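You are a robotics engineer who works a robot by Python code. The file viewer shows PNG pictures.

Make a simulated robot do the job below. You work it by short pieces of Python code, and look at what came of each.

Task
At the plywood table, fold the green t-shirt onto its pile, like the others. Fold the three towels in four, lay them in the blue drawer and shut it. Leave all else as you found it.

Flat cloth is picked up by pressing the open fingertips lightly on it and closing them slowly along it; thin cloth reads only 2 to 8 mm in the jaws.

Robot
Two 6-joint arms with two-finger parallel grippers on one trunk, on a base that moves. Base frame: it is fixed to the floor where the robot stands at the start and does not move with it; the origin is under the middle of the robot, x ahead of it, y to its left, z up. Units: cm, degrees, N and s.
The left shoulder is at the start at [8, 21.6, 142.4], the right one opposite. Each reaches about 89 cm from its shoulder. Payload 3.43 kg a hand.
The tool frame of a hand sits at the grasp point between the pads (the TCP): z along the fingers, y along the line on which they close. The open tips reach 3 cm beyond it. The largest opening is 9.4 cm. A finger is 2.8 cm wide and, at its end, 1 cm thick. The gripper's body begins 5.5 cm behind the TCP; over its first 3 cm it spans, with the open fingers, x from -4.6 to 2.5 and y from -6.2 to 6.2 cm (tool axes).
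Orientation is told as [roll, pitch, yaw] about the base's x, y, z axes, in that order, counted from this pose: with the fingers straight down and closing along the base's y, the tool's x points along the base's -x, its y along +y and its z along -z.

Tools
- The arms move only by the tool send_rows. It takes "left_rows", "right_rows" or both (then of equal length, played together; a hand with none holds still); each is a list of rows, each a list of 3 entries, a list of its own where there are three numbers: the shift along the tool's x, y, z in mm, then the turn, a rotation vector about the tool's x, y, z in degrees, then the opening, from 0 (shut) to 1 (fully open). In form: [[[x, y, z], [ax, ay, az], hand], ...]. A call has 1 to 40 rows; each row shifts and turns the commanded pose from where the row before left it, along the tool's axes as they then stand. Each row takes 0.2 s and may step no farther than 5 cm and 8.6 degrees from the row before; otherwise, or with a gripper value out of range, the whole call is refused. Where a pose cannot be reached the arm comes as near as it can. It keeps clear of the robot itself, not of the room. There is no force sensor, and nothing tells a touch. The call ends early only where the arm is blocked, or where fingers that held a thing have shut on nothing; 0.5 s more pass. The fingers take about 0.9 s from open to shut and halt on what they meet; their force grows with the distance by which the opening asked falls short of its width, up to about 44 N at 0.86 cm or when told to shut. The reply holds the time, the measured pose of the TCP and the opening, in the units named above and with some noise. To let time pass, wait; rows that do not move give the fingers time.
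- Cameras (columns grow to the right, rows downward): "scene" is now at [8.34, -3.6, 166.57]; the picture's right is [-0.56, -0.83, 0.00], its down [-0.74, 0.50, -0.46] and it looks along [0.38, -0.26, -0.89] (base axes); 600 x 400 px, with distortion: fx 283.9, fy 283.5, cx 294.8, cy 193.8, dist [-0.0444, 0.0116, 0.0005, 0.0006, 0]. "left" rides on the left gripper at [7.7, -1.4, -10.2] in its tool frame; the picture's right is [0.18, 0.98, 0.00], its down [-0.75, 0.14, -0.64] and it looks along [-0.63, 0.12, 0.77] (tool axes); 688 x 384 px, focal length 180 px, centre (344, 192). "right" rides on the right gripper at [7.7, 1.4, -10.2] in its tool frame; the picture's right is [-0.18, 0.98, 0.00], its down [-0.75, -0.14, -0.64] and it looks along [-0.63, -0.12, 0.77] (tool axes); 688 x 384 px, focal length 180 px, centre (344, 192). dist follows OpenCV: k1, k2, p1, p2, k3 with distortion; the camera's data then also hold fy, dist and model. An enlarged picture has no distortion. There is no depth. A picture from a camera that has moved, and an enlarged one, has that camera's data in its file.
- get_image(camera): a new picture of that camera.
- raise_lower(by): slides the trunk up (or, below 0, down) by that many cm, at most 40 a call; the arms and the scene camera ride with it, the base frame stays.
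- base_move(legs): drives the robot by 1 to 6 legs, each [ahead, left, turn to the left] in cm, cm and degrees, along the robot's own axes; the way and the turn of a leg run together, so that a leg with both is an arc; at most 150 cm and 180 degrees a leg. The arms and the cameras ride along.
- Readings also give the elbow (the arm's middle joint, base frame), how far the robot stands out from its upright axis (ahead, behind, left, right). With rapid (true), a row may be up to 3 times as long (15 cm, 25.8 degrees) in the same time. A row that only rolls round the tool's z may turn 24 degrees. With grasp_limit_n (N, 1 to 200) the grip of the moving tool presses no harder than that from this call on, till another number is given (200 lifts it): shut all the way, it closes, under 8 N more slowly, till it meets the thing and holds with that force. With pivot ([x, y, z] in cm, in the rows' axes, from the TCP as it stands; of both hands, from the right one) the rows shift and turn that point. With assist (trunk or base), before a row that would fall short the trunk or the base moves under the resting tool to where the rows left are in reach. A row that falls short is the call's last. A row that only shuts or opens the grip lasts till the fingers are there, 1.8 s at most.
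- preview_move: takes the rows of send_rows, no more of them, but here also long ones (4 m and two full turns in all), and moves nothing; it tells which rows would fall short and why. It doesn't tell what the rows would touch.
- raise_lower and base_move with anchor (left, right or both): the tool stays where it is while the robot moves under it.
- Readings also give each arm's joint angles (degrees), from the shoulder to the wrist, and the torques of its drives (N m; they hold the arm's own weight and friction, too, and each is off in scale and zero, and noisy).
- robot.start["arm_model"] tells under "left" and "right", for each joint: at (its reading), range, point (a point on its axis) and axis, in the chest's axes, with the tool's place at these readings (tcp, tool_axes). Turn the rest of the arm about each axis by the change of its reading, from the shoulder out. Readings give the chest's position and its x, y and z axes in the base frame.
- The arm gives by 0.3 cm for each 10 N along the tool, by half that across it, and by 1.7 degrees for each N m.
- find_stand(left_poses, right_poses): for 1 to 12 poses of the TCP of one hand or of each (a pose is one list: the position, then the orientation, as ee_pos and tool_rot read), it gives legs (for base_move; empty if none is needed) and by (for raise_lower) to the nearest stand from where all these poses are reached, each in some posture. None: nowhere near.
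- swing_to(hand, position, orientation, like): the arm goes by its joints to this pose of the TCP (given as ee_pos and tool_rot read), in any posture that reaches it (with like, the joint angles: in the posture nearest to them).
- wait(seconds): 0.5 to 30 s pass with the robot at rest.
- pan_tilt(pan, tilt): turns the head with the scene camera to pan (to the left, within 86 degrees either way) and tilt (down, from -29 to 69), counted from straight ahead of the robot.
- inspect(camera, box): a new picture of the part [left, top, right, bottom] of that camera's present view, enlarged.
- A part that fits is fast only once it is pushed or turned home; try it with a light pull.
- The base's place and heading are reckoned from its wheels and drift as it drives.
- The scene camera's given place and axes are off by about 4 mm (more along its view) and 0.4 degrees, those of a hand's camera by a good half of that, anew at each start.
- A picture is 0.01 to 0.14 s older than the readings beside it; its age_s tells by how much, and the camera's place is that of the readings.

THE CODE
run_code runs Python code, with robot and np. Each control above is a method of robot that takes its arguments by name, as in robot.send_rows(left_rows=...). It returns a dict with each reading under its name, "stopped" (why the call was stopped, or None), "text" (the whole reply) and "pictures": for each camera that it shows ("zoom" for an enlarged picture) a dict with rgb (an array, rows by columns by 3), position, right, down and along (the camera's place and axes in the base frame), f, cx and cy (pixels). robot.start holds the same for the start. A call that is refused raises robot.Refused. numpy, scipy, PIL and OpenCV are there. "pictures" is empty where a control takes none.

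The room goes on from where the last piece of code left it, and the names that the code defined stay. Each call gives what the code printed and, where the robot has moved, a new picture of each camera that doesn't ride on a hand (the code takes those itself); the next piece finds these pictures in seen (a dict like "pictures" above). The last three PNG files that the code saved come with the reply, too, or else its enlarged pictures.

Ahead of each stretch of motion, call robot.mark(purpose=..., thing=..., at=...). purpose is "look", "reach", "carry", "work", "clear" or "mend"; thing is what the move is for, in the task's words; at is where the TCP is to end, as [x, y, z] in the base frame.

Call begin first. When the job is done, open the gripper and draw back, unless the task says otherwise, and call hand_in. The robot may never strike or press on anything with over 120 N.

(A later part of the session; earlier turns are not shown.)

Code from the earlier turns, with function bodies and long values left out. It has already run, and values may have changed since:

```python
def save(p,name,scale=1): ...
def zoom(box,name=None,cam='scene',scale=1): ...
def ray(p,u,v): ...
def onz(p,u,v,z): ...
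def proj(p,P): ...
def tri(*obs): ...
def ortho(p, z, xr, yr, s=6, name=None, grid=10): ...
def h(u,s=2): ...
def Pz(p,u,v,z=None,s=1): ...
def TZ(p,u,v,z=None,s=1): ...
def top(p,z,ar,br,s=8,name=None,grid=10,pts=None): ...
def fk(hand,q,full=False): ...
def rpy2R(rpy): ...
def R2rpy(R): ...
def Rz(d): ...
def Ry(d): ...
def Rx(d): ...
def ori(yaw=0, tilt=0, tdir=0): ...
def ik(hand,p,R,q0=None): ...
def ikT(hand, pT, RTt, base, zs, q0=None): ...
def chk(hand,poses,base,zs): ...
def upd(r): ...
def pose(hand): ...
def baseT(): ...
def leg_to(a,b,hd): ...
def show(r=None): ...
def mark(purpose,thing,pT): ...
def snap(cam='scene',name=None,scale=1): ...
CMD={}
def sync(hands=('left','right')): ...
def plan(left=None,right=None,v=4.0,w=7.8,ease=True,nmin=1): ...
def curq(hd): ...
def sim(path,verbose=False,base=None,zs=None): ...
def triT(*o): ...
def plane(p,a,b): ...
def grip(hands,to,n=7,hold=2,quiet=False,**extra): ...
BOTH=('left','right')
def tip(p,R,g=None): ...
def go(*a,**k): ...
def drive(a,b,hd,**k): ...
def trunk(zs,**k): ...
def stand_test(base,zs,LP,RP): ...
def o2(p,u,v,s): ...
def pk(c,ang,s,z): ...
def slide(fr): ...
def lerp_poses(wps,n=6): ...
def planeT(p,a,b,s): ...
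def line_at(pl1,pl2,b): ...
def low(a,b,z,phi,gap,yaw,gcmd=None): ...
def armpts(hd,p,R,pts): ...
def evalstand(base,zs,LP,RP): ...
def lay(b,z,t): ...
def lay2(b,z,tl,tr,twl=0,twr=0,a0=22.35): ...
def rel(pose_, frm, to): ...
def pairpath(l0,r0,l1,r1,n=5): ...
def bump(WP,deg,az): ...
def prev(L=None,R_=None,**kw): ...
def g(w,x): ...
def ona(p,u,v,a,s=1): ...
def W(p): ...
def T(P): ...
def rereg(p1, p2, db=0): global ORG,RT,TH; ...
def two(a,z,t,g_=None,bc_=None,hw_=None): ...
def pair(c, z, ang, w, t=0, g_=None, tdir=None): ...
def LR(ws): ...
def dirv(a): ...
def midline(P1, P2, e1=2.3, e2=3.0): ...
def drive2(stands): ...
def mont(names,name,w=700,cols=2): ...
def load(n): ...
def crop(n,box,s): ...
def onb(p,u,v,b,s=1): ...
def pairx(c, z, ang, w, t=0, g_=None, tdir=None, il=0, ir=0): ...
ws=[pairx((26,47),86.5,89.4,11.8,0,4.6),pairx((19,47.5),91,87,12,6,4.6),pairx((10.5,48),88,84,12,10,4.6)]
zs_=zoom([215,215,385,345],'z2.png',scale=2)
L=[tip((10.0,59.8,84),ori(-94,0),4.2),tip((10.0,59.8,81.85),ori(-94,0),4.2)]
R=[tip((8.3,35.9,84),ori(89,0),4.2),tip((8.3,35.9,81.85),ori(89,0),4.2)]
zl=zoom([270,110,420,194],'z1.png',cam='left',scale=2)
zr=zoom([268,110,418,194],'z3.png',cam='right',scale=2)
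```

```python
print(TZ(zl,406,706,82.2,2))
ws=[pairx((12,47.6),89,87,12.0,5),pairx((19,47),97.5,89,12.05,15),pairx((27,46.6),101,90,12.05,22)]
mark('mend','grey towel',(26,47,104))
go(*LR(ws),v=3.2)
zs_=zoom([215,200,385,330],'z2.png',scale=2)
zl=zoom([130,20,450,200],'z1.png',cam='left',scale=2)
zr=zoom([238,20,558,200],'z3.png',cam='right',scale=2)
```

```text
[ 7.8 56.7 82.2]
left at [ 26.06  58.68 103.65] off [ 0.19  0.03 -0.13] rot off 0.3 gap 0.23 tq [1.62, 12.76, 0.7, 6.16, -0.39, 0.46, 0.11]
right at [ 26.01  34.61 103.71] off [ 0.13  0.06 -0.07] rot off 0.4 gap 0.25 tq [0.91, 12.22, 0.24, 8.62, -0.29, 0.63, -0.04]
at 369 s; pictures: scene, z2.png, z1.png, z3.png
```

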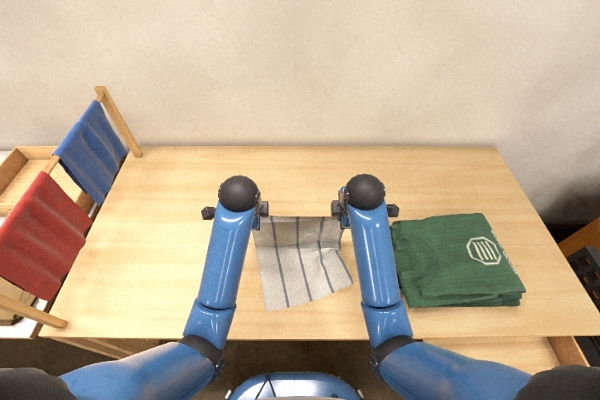

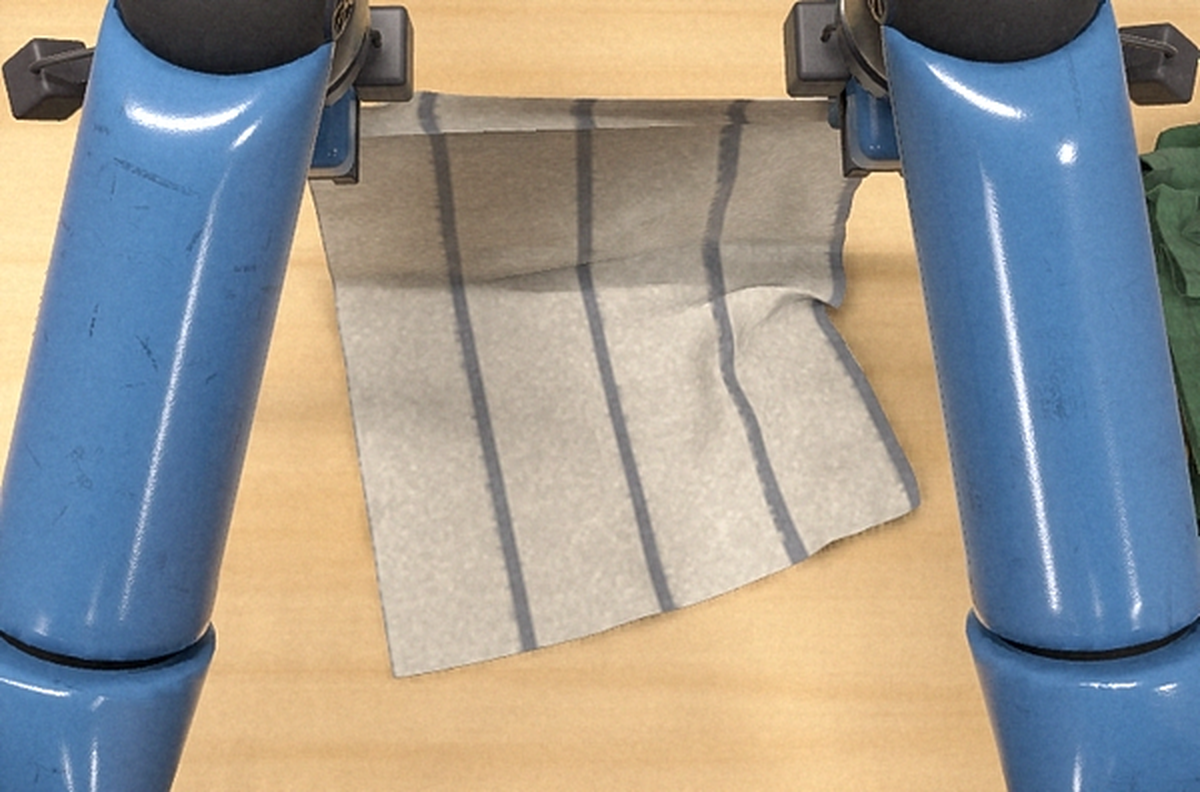

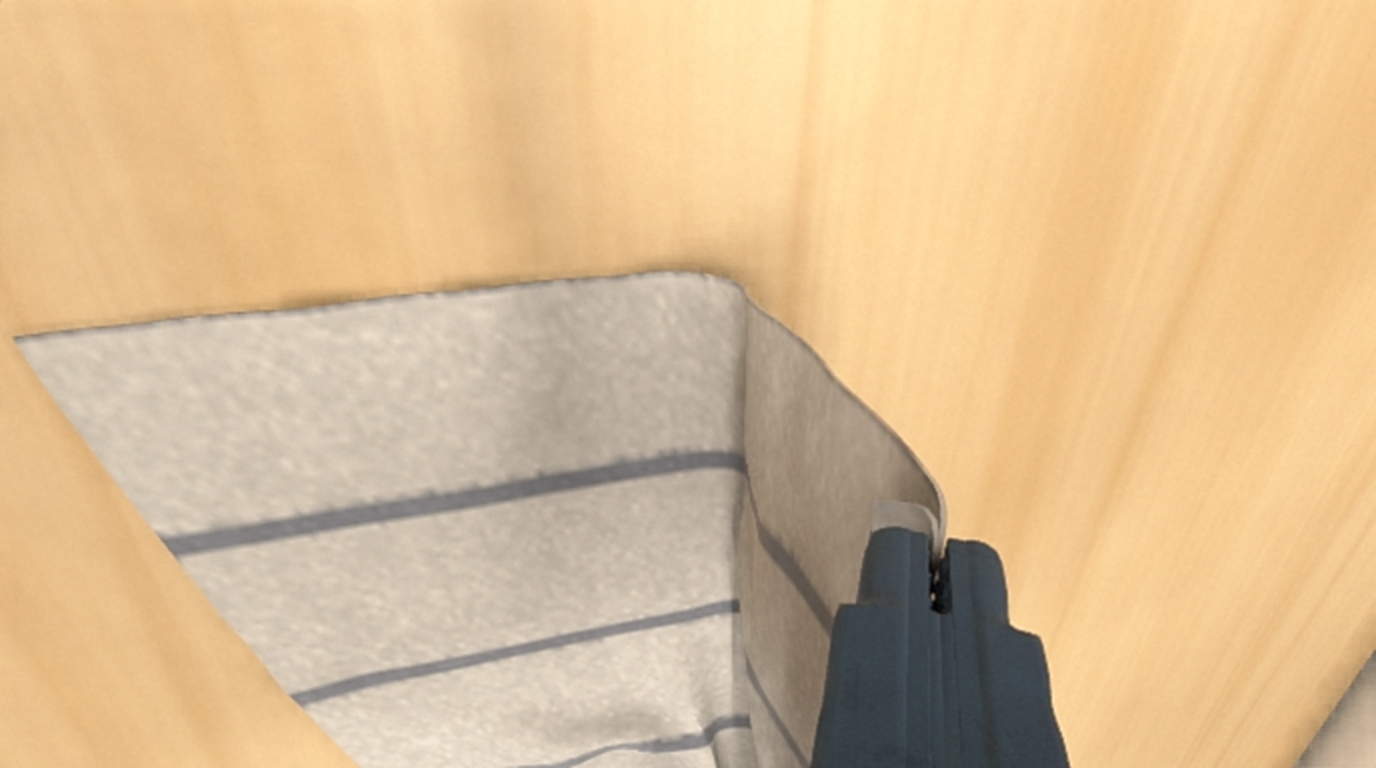

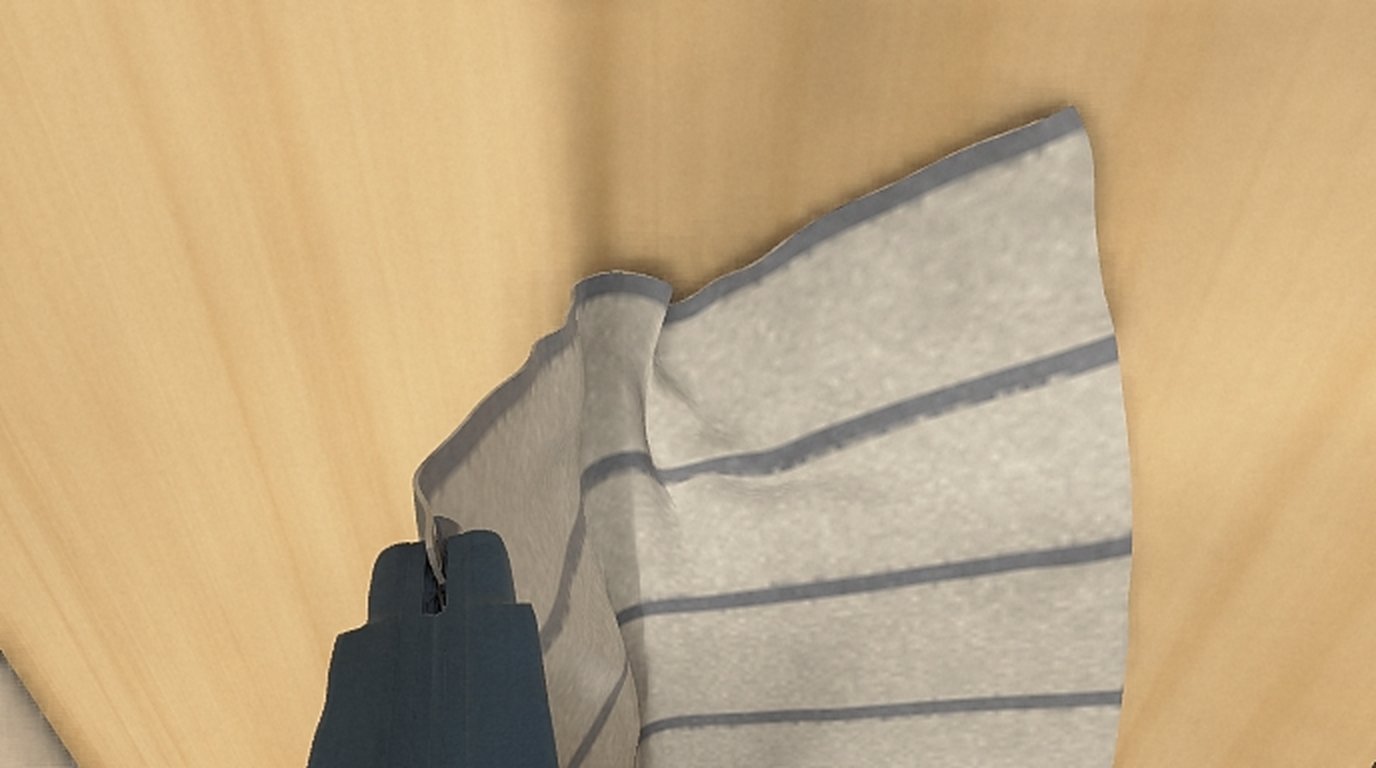

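```python
ws=[pairx((31,48.2),104.5,101,12.05,24),pairx((34.5,50.5),107,113,12.05,26)]
print(evalstand(baseT(),140.3,*LR(ws)))
mark('mend','grey towel',(33,50,110))
go(*LR(ws),v=2.8)
zs_=zoom([205,180,385,320],'z2.png',scale=2)
zl=zoom([130,20,450,200],'z1.png',cam='left',scale=2)
zr=zoom([238,20,558,200],'z3.png',cam='right',scale=2)
```

```text
(np.float64(0.0), np.float64(14.6), [array([ -16.,   17.,  117.,  -12., -112.,  -68.,  -11.,   22.,  108.,
          0., -107.,  -91.]), array([ -17.,   20.,  116.,  -18., -115.,  -60.,  -11.,   32.,   96.,
          6., -103., -101.])])
left at [ 28.73  61.14 109.61] off [ 0.15  0.06 -0.09] rot off 0.3 gap 0.23 tq [1.2, 15.13, 0.7, 5.32, -0.43, 0.43, 0.14]
right at [ 38.1   39.   109.59] off [ 0.11  0.11 -0.11] rot off 0.3 gap 0.25 tq [0.5, 18.21, 0.25, 9.12, -0.12, 0.97, -0.1]
at 371 s; pictures: scene, z2.png, z1.png, z3.png
```

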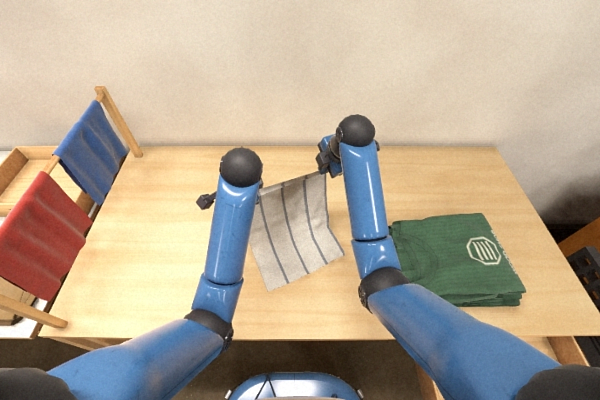

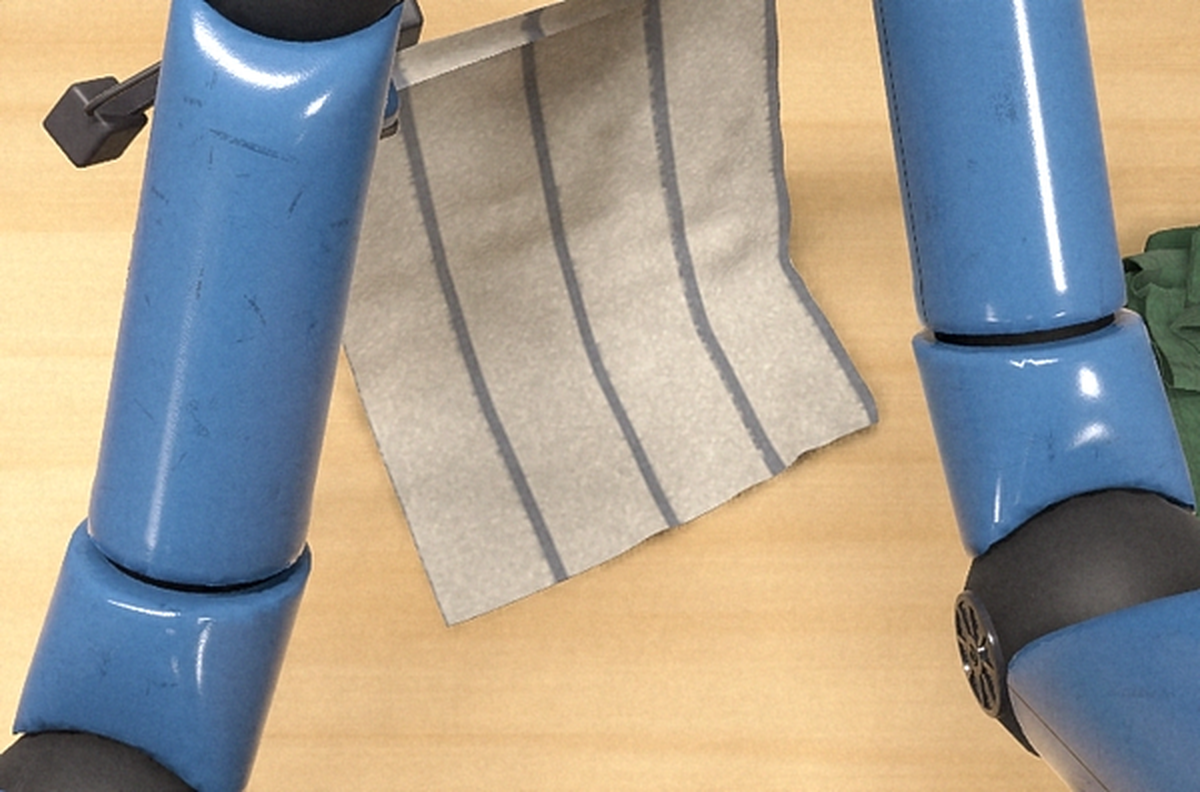

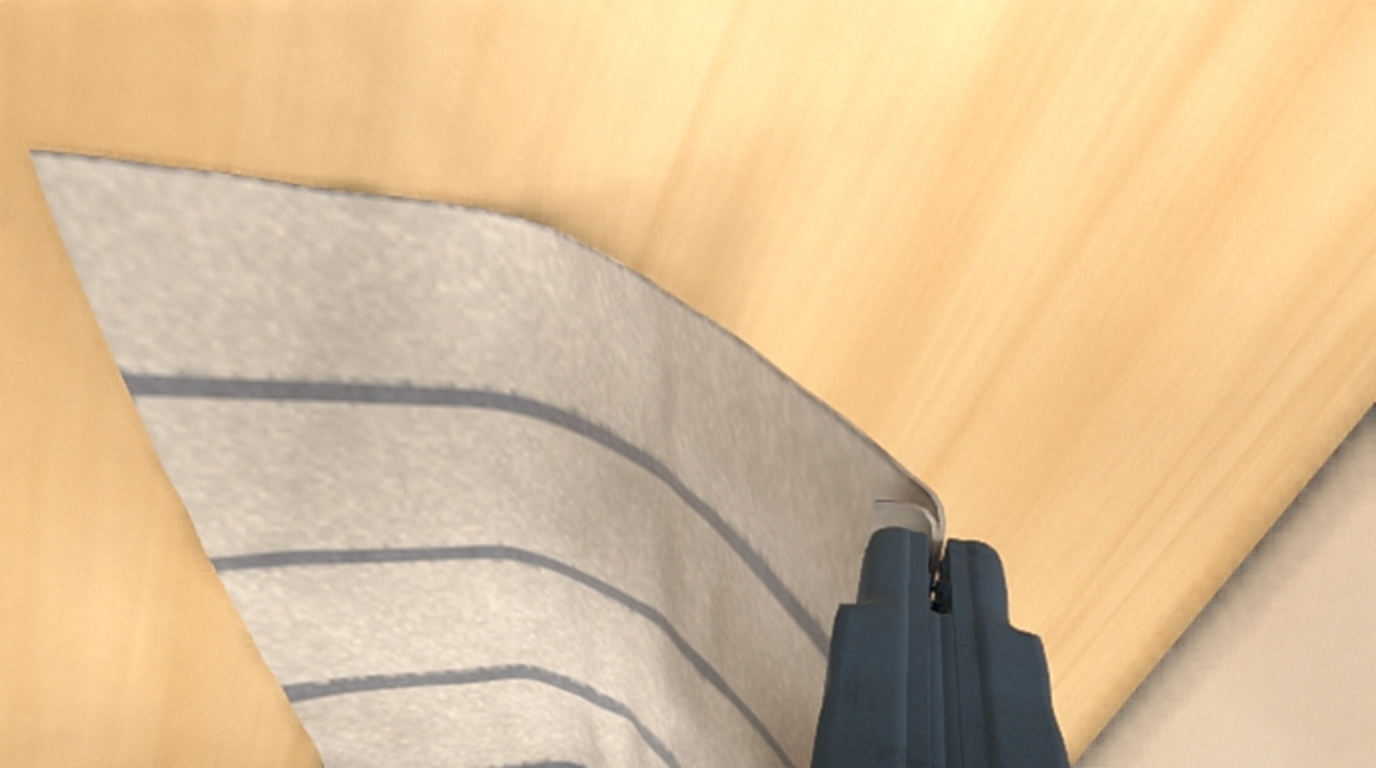

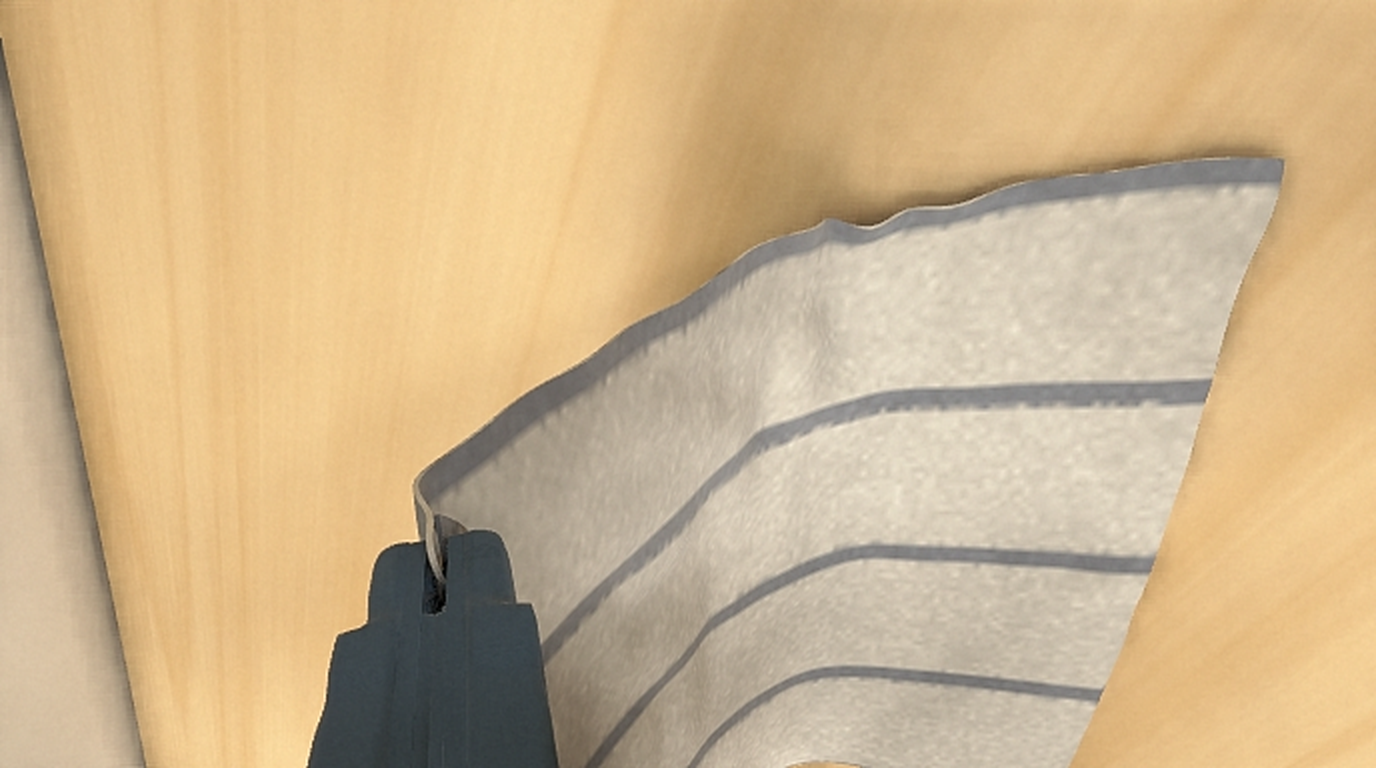

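```python
cl_=TZ(zl,31,150,82.15,2);cr_=TZ(zr,1283,159,82.15,2);print(cl_,cr_,np.linalg.norm(cl_-cr_))
u=(cl_-cr_)[:2]/np.linalg.norm(cl_-cr_);ang=np.degrees(np.arctan2(u[1],u[0]));fw=dirv(ang-90);c0=(cl_+cr_)[:2]/2;print(ang,c0,fw)
ws=[pairx(c0+fw*x,82.2+hh,a_,12.0,t) for x,hh,a_,t in ((23,19,114,20),(19.5,14,ang,14),(12,9,ang,8),(5.5,4,ang,3))]
print(evalstand(baseT(),140.3,*LR(ws))[:2])
mark('work','grey towel',(*(c0+fw*5.5),89))
go(*LR(ws),v=2.8)
zs_=zoom([205,190,385,320],'z2.png',scale=2)
zl=zoom([190,40,510,220],'z1.png',cam='left',scale=2)
zr=zoom([178,40,498,220],'z3.png',cam='right',scale=2)
```

```text
[13.4 56.2 82.2] [25.2 31.8 82.2] 27.103505308354492
115.80871518425224 [19.3 44. ] [0.90025256 0.43536804]
(np.float64(0.0), np.float64(14.1))
left at [19.01 57.11 89.19] off [ 0.12 -0.02 -0.01] rot off 0.1 gap 0.23 tq [0.91, 11.8, 0.57, 6.52, -0.13, -0.17, 0.15]
right at [29.42 35.55 89.16] off [ 0.09  0.03 -0.04] rot off 0.3 gap 0.25 tq [0.35, 15.88, 0.26, 9.19, -0.11, 0.07, -0.08]
at 375 s; pictures: scene, z2.png, z1.png, z3.png
```

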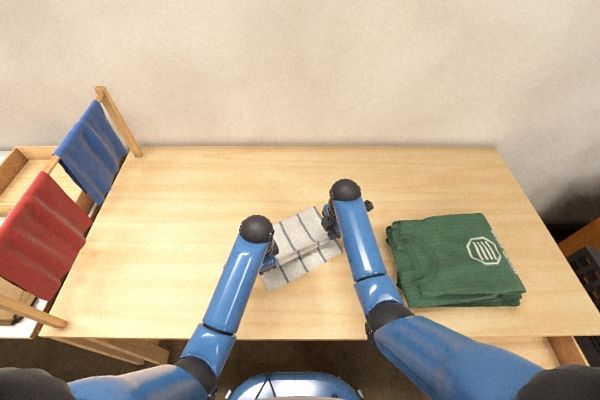

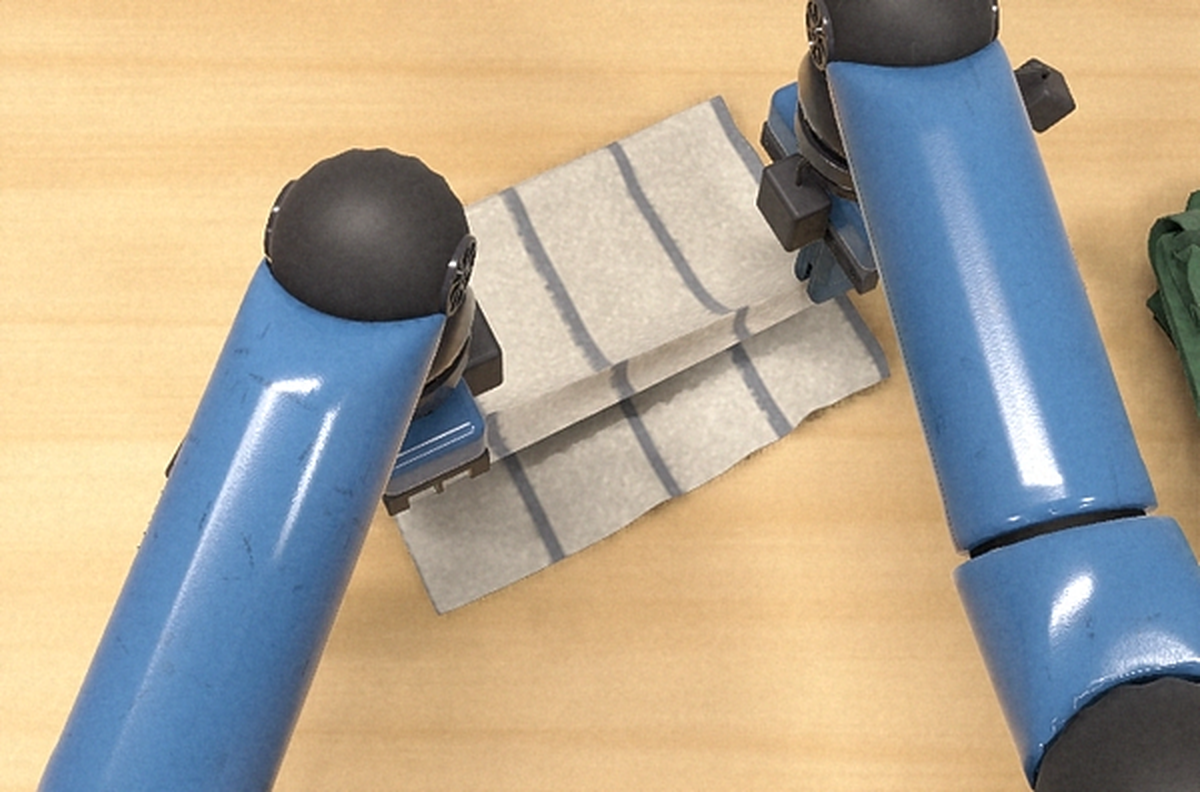

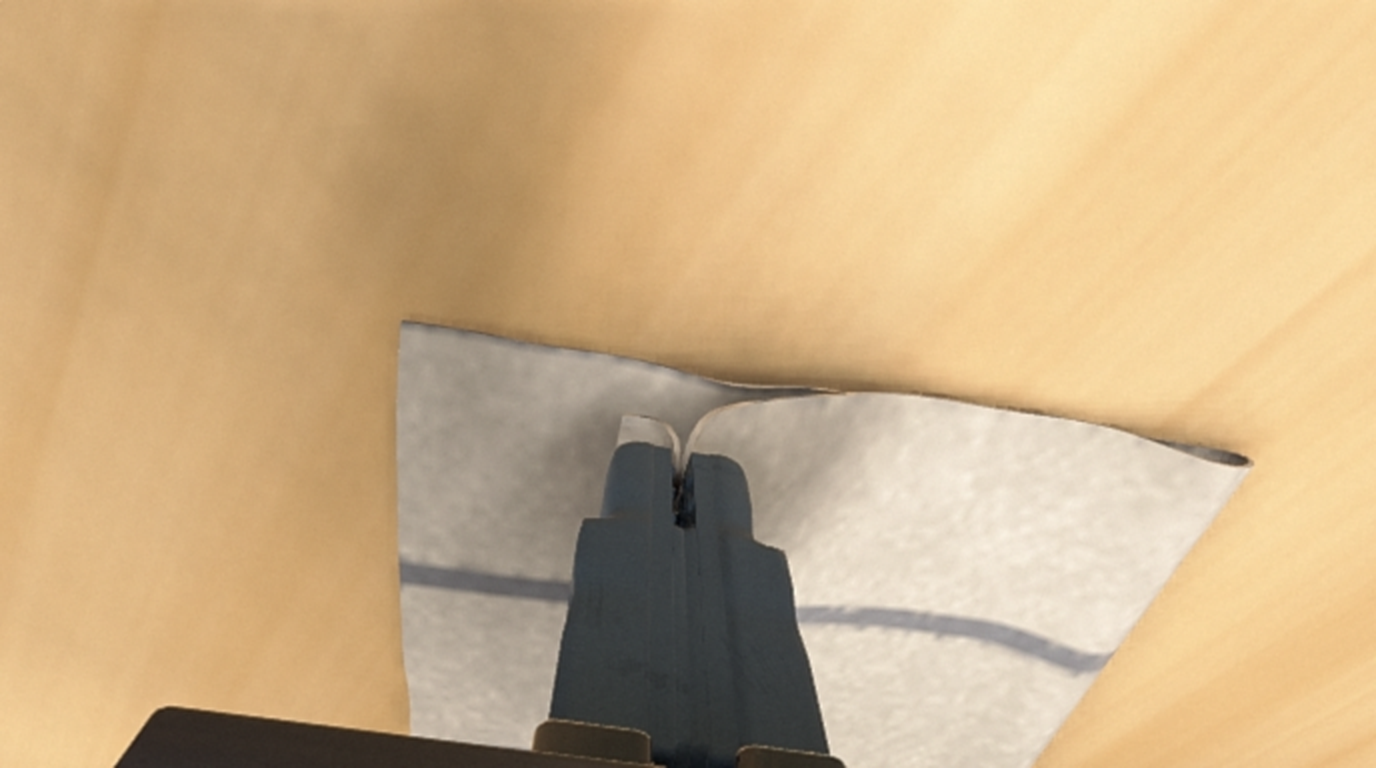

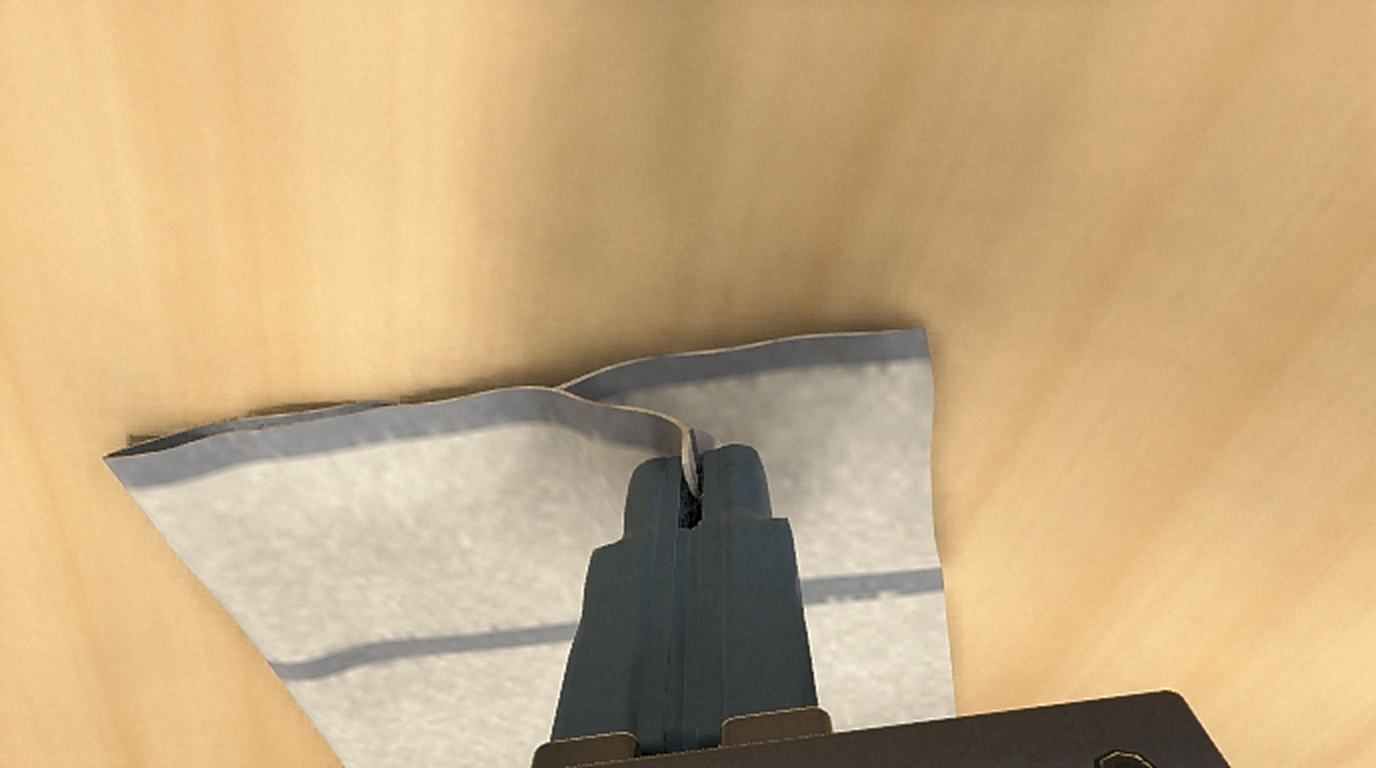

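```python
cl_=TZ(zl,402,321,82.15,2);cr_=TZ(zr,924,328,82.15,2);sl_=TZ(zl,1252,463,83,2);sr_=TZ(zr,103,458,83,2);print(cl_,cr_,sl_,sr_,np.linalg.norm(sl_-cl_),np.linalg.norm(sr_-cr_))
u=(cl_-cr_)[:2]/np.linalg.norm(cl_-cr_);ang=np.degrees(np.arctan2(u[1],u[0]));fw=dirv(ang-90);c0=(cl_+cr_)[:2]/2
ws=[pairx(c0+fw*3.3,83.8,ang-1.2,12.0,0),pairx(c0+fw*2.9,82.2,ang-1.2,12.0,0)]
mark('work','grey towel',(*(c0+fw*2.9),85.2))
go(*LR(ws),v=[2,1.2])
zl=zoom([240,90,460,214],'z1.png',cam='left',scale=2)
zr=zoom([228,90,448,214],'z3.png',cam='right',scale=2)
```

```text
[13.4 56.1 82.2] [26.1 32.1 82.2] [31.2 65.1 83. ] [43.7 40.  83. ] 19.96196383124666 19.30828837572093
left at [17.01 56.13 85.42] off [ 0.08 -0.05  0.22] rot off 0.3 gap 0.23 tq [1.25, 8.69, 0.64, 4.17, 0.17, -0.39, 0.1]
right at [27.76 34.75 85.29] off [0.06 0.01 0.09] rot off 0.1 gap 0.25 tq [0.67, 13.93, 0.2, 7.5, 0.02, -0.23, -0.13]
at 376 s; pictures: scene, z1.png, z3.png
```

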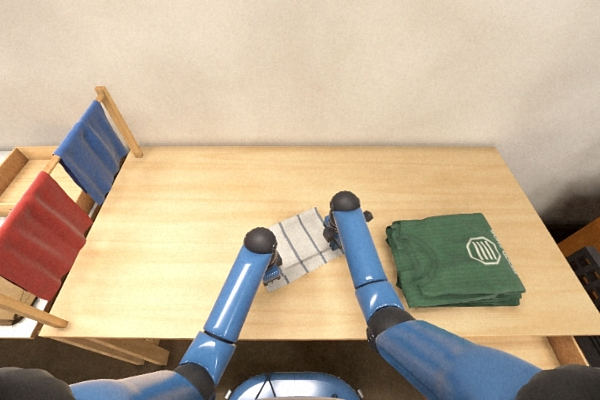

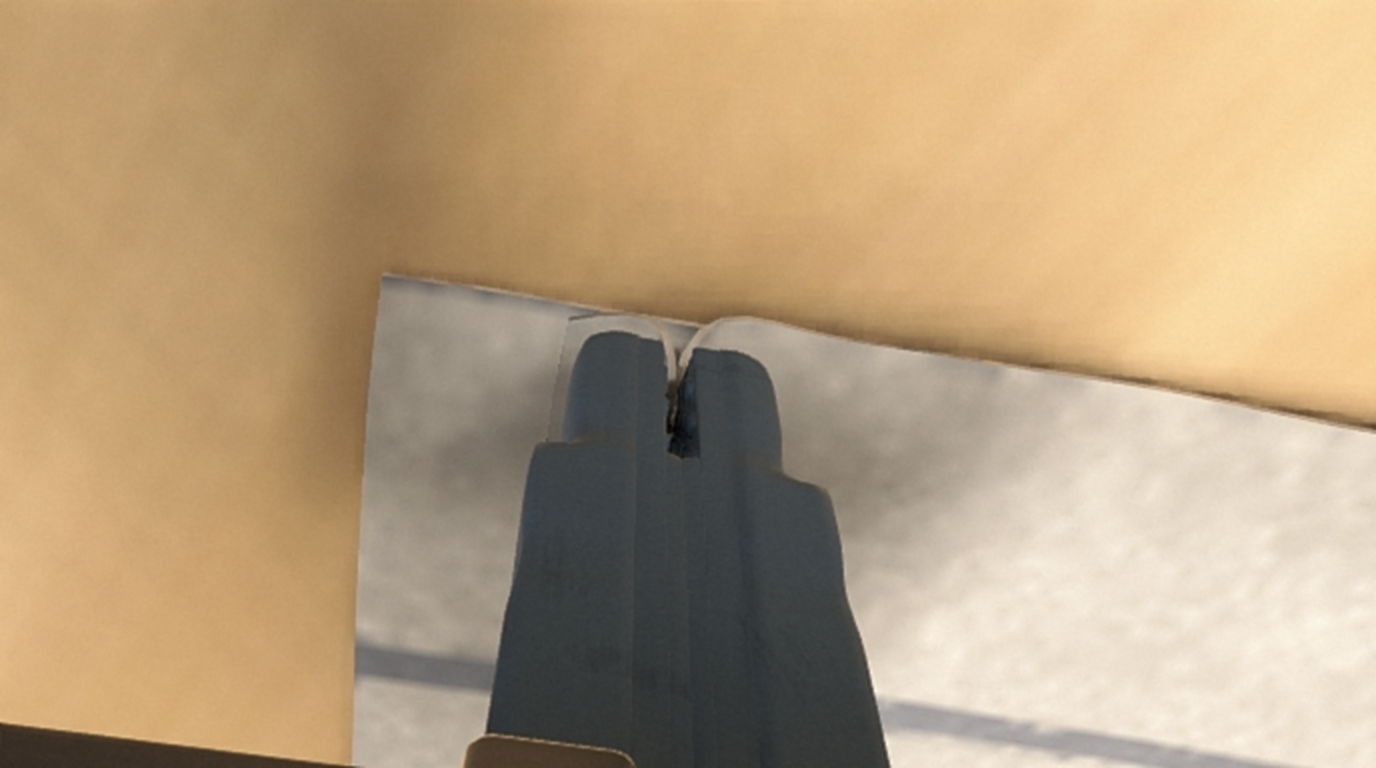

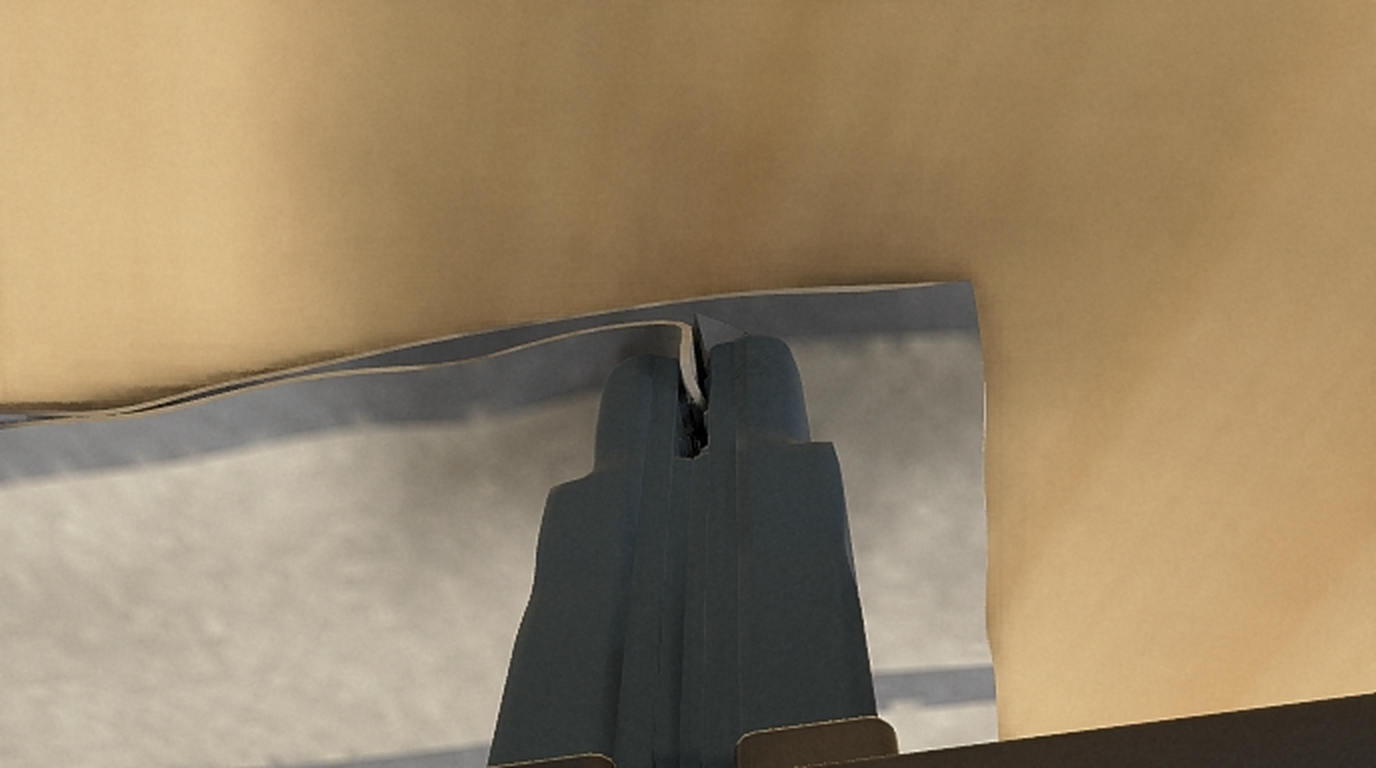

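```python
mark('clear','grey towel',(*(c0+fw*3),90))
grip(BOTH,4.6,n=6,hold=1)
ws=[pairx(c0+fw*3.2,87,ang-1.2,12.2,0,4.8)]
go(*LR(ws),v=3)
zl=zoom([220,60,500,217],'z1.png',cam='left',scale=2)
zr=zoom([188,60,468,217],'z3.png',cam='right',scale=2)
zs_=zoom([220,190,380,310],'z2.png',scale=2)
```

```text
{'left': (4.6, array([0.03, 0.01, 0.1 ])), 'right': (4.58, array([ 0.03, -0.01,  0.09]))} t 384.1
left at [17.14 56.47 90.01] off [ 0.04 -0.02  0.01] rot off 0.1 gap 4.9 tq [0.73, 11.37, 0.55, 6.26, -0.07, 0.02, 0.13]
right at [28.17 34.71 89.93] off [ 0.11  0.01 -0.07] rot off 0.1 gap 4.88 tq [0.3, 14.94, 0.23, 9.59, -0.03, -0.1, -0.06]
at 385 s; pictures: scene, z1.png, z3.png, z2.png
```

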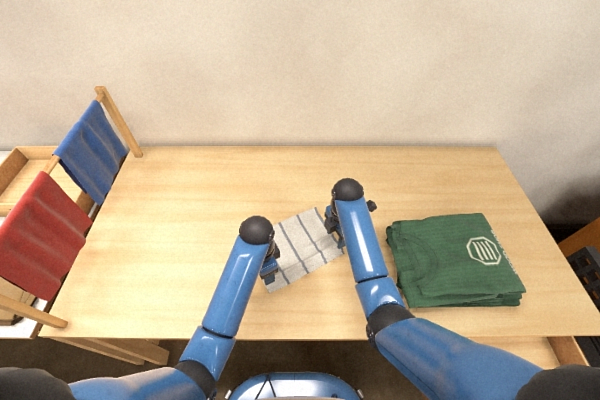

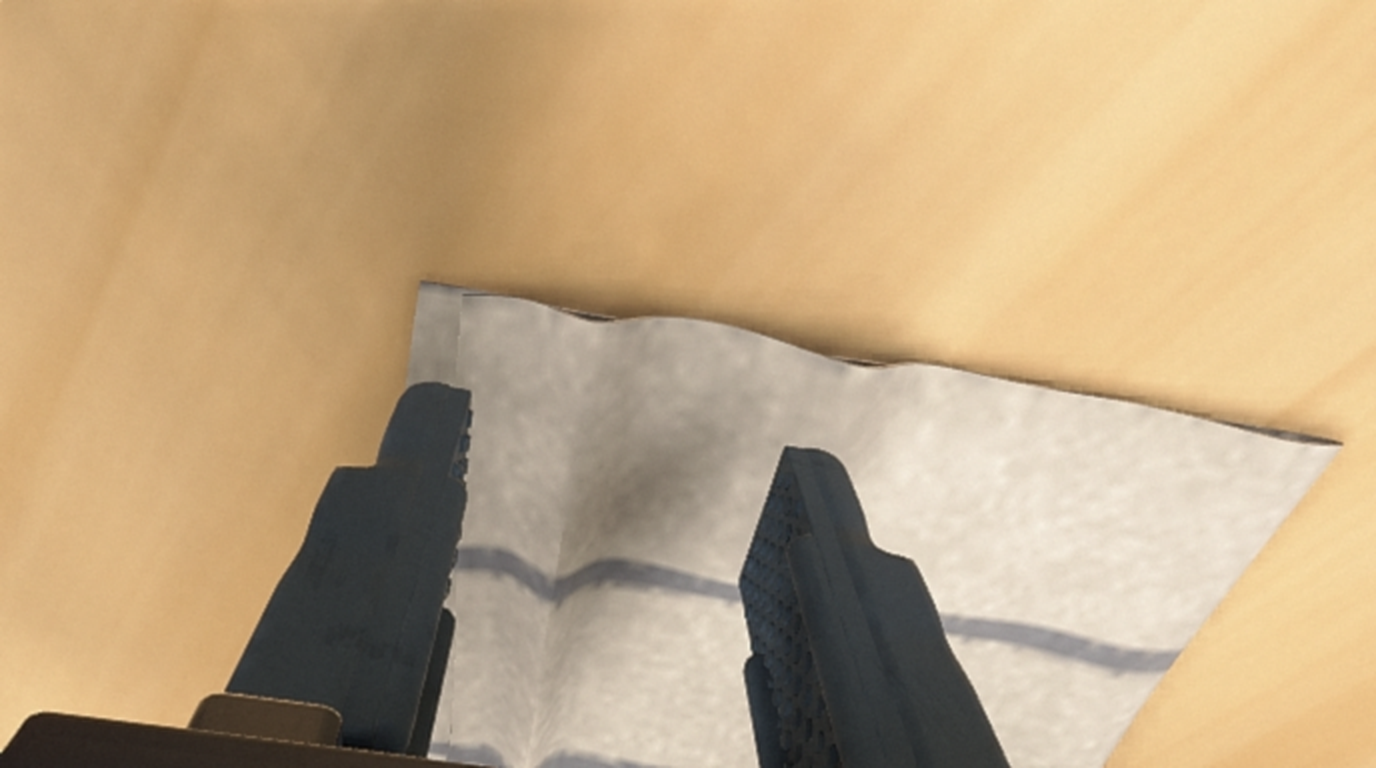

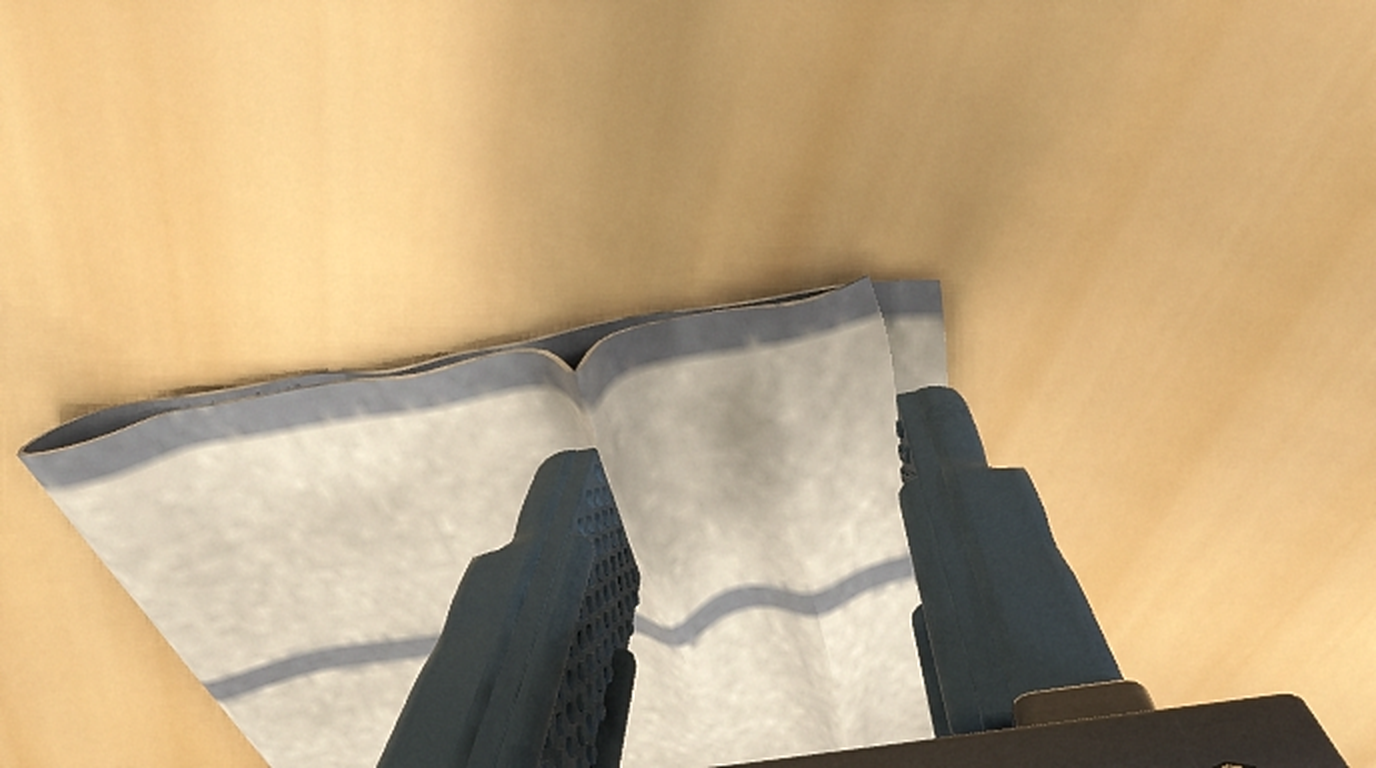

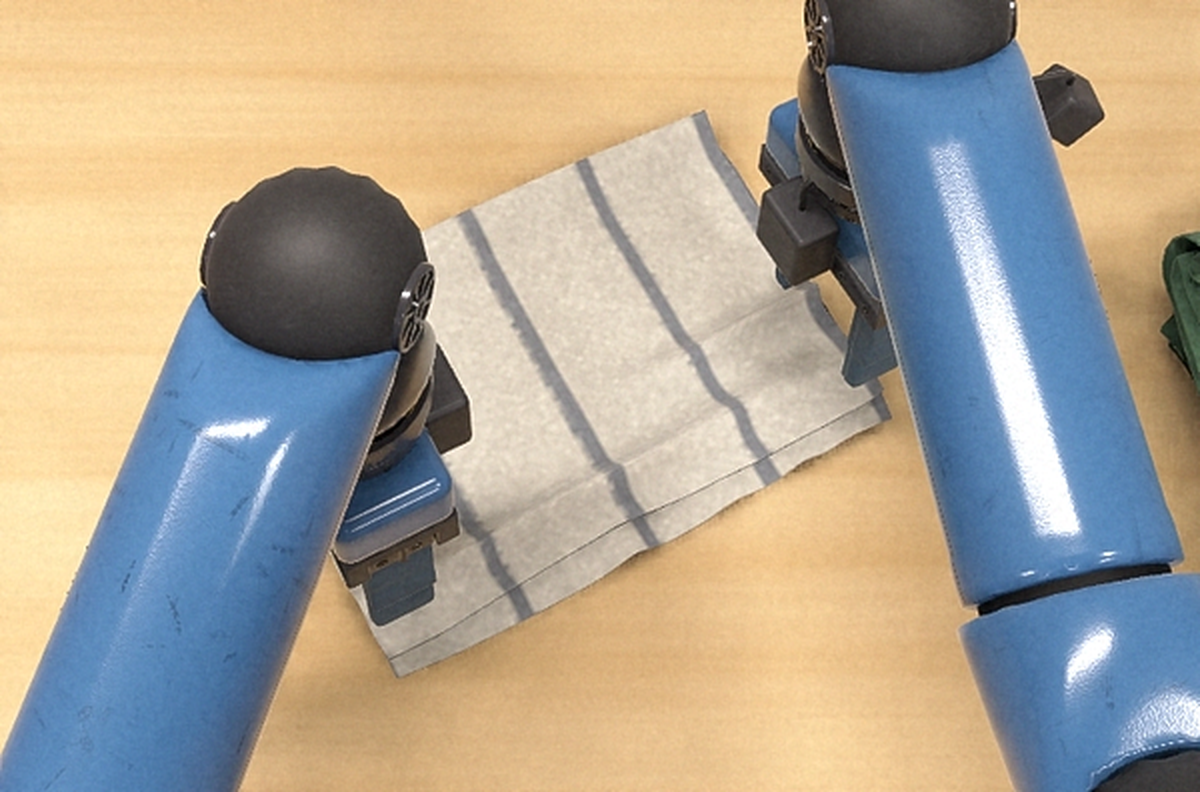

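```python
cl_=TZ(zl,420,281,82.15,2);cr_=TZ(zr,940,280,82.15,2);sl_=TZ(zl,1342,441,82.8,2);sr_=TZ(zr,18,454,83,2);print(cl_,cr_,sl_,sr_)
print('scene',TZ(zs_,400,677,82.15,2),TZ(zs_,890,418,82.15,2),TZ(zs_,703,110,83,2),'stripe',TZ(zs_,650,547,82.15,2),TZ(zs_,465,212,83,2))
P1=(cl_+cr_)[:2]/2;P2=(sl_+sr_)[:2]/2
c,ang,hw=midline(P1,P2,2.6,1.7);print(P1,P2,c,ang,hw)
for zs in (132,135,138,140.3):
    w=pairx(c,82,ang,max(hw,7.9),0);print(zs,evalstand(baseT(),zs,[w[0]],[w[1]]))
    w=pairx(c,82,ang,max(hw,7.9),0,il=5,ir=5);print(zs,evalstand(baseT(),zs,[w[0]],[w[1]]))
```

```text
[12.9 55.9 82.2] [25.5 31.7 82.2] [30.2 65.1 82.8] [43.3 40.3 83. ]
scene [12.4 55.7 82.2] [24.7 32.1 82.2] [42.8 40.3 83. ] stripe [18.3 44.2 82.2] [36.4 53.2 83. ]
[19.2 43.8] [36.75 52.7 ] [28.37634231 48.45352972] 26.890591875737282 7.688857911363492
132 (np.float64(0.0), np.float64(2.0), [array([ -18.,   37.,   60.,    0.,  -97., -135.,  -25.,   15.,   95.,
          0., -110.,   -3.])])
132 (np.float64(0.0), np.float64(4.5), [array([ -16.,   40.,   54.,    4.,  -98., -136.,  -25.,   12.,   99.,
          0., -106.,   -3.])])
135 (np.float64(0.0), np.float64(2.1), [array([ -18.,   37.,   54.,    0.,  -91., -135.,  -25.,   14.,   91.,
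          0., -105.,   -3.])])
135 (np.float64(0.0), np.float64(4.6), [array([ -16.,   41.,   47.,    3.,  -92., -136.,  -25.,   11.,   95.,
          0., -101.,   -3.])])
138 (np.float64(0.0), np.float64(2.2), [array([ -18.,   38.,   47.,    0.,  -85., -135.,  -25.,   14.,   86.,
          0., -100.,   -3.])])
138 (np.float64(0.0), np.float64(5.0), [array([ -16.,   43.,   38.,    3.,  -85., -137.,  -25.,   11.,   90.,
          0.,  -96.,   -3.])])
140.3 (np.float64(0.0), np.float64(2.5), [array([ -18.,   40.,   39.,    0.,  -79., -135.,  -25.,   14.,   82.,
          0.,  -96.,   -3.])])
140.3 (np.float64(0.0), np.float64(5.7), [array([ -16.,   46.,   27.,    4.,  -77., -137.,  -25.,   10.,   86.,
          0.,  -92.,   -3.])])
at 385 s; pictures: none, as the robot has not moved
```

```python
hw=7.85
l0=(CMD['left'][0],CMD['left'][1]);r0=(CMD['right'][0],CMD['right'][1])
w1=pairx(c,86,ang,hw,0,il=3,ir=5)
L,R=pairpath(l0,r0,w1[0],w1[1],n=5)
L=[(p+np.array([0,0,1.0*np.sin(np.pi*(i+1)/5)]),Rr,5.4) for i,(p,Rr,_) in enumerate(L)];R=[(p+np.array([0,0,1.0*np.sin(np.pi*(i+1)/5)]),Rr,5.4) for i,(p,Rr,_) in enumerate(R)]
print(evalstand(baseT(),140.3,L,R)[:2])
mark('reach','grey towel',(*c,89))
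go(L,R)
zl=zoom([160,40,530,247],'z1.png',cam='left',scale=2)
zr=zoom([160,40,530,247],'z3.png',cam='right',scale=2)
```

```text
(np.float64(0.0), np.float64(4.3))
left at [35.59 52.04 89.02] off [ 0.08 -0.04  0.02] rot off 0.4 gap 5.4 tq [0.72, 21.43, 0.62, 6.3, 0.06, 0.01, 0.16]
right at [21.19 44.81 88.96] off [ 0.05  0.02 -0.03] rot off 0.4 gap 5.38 tq [0.79, 12.23, 0.23, 9.68, 0.06, 0.17, -0.1]
at 388 s; pictures: scene, z1.png, z3.png
```

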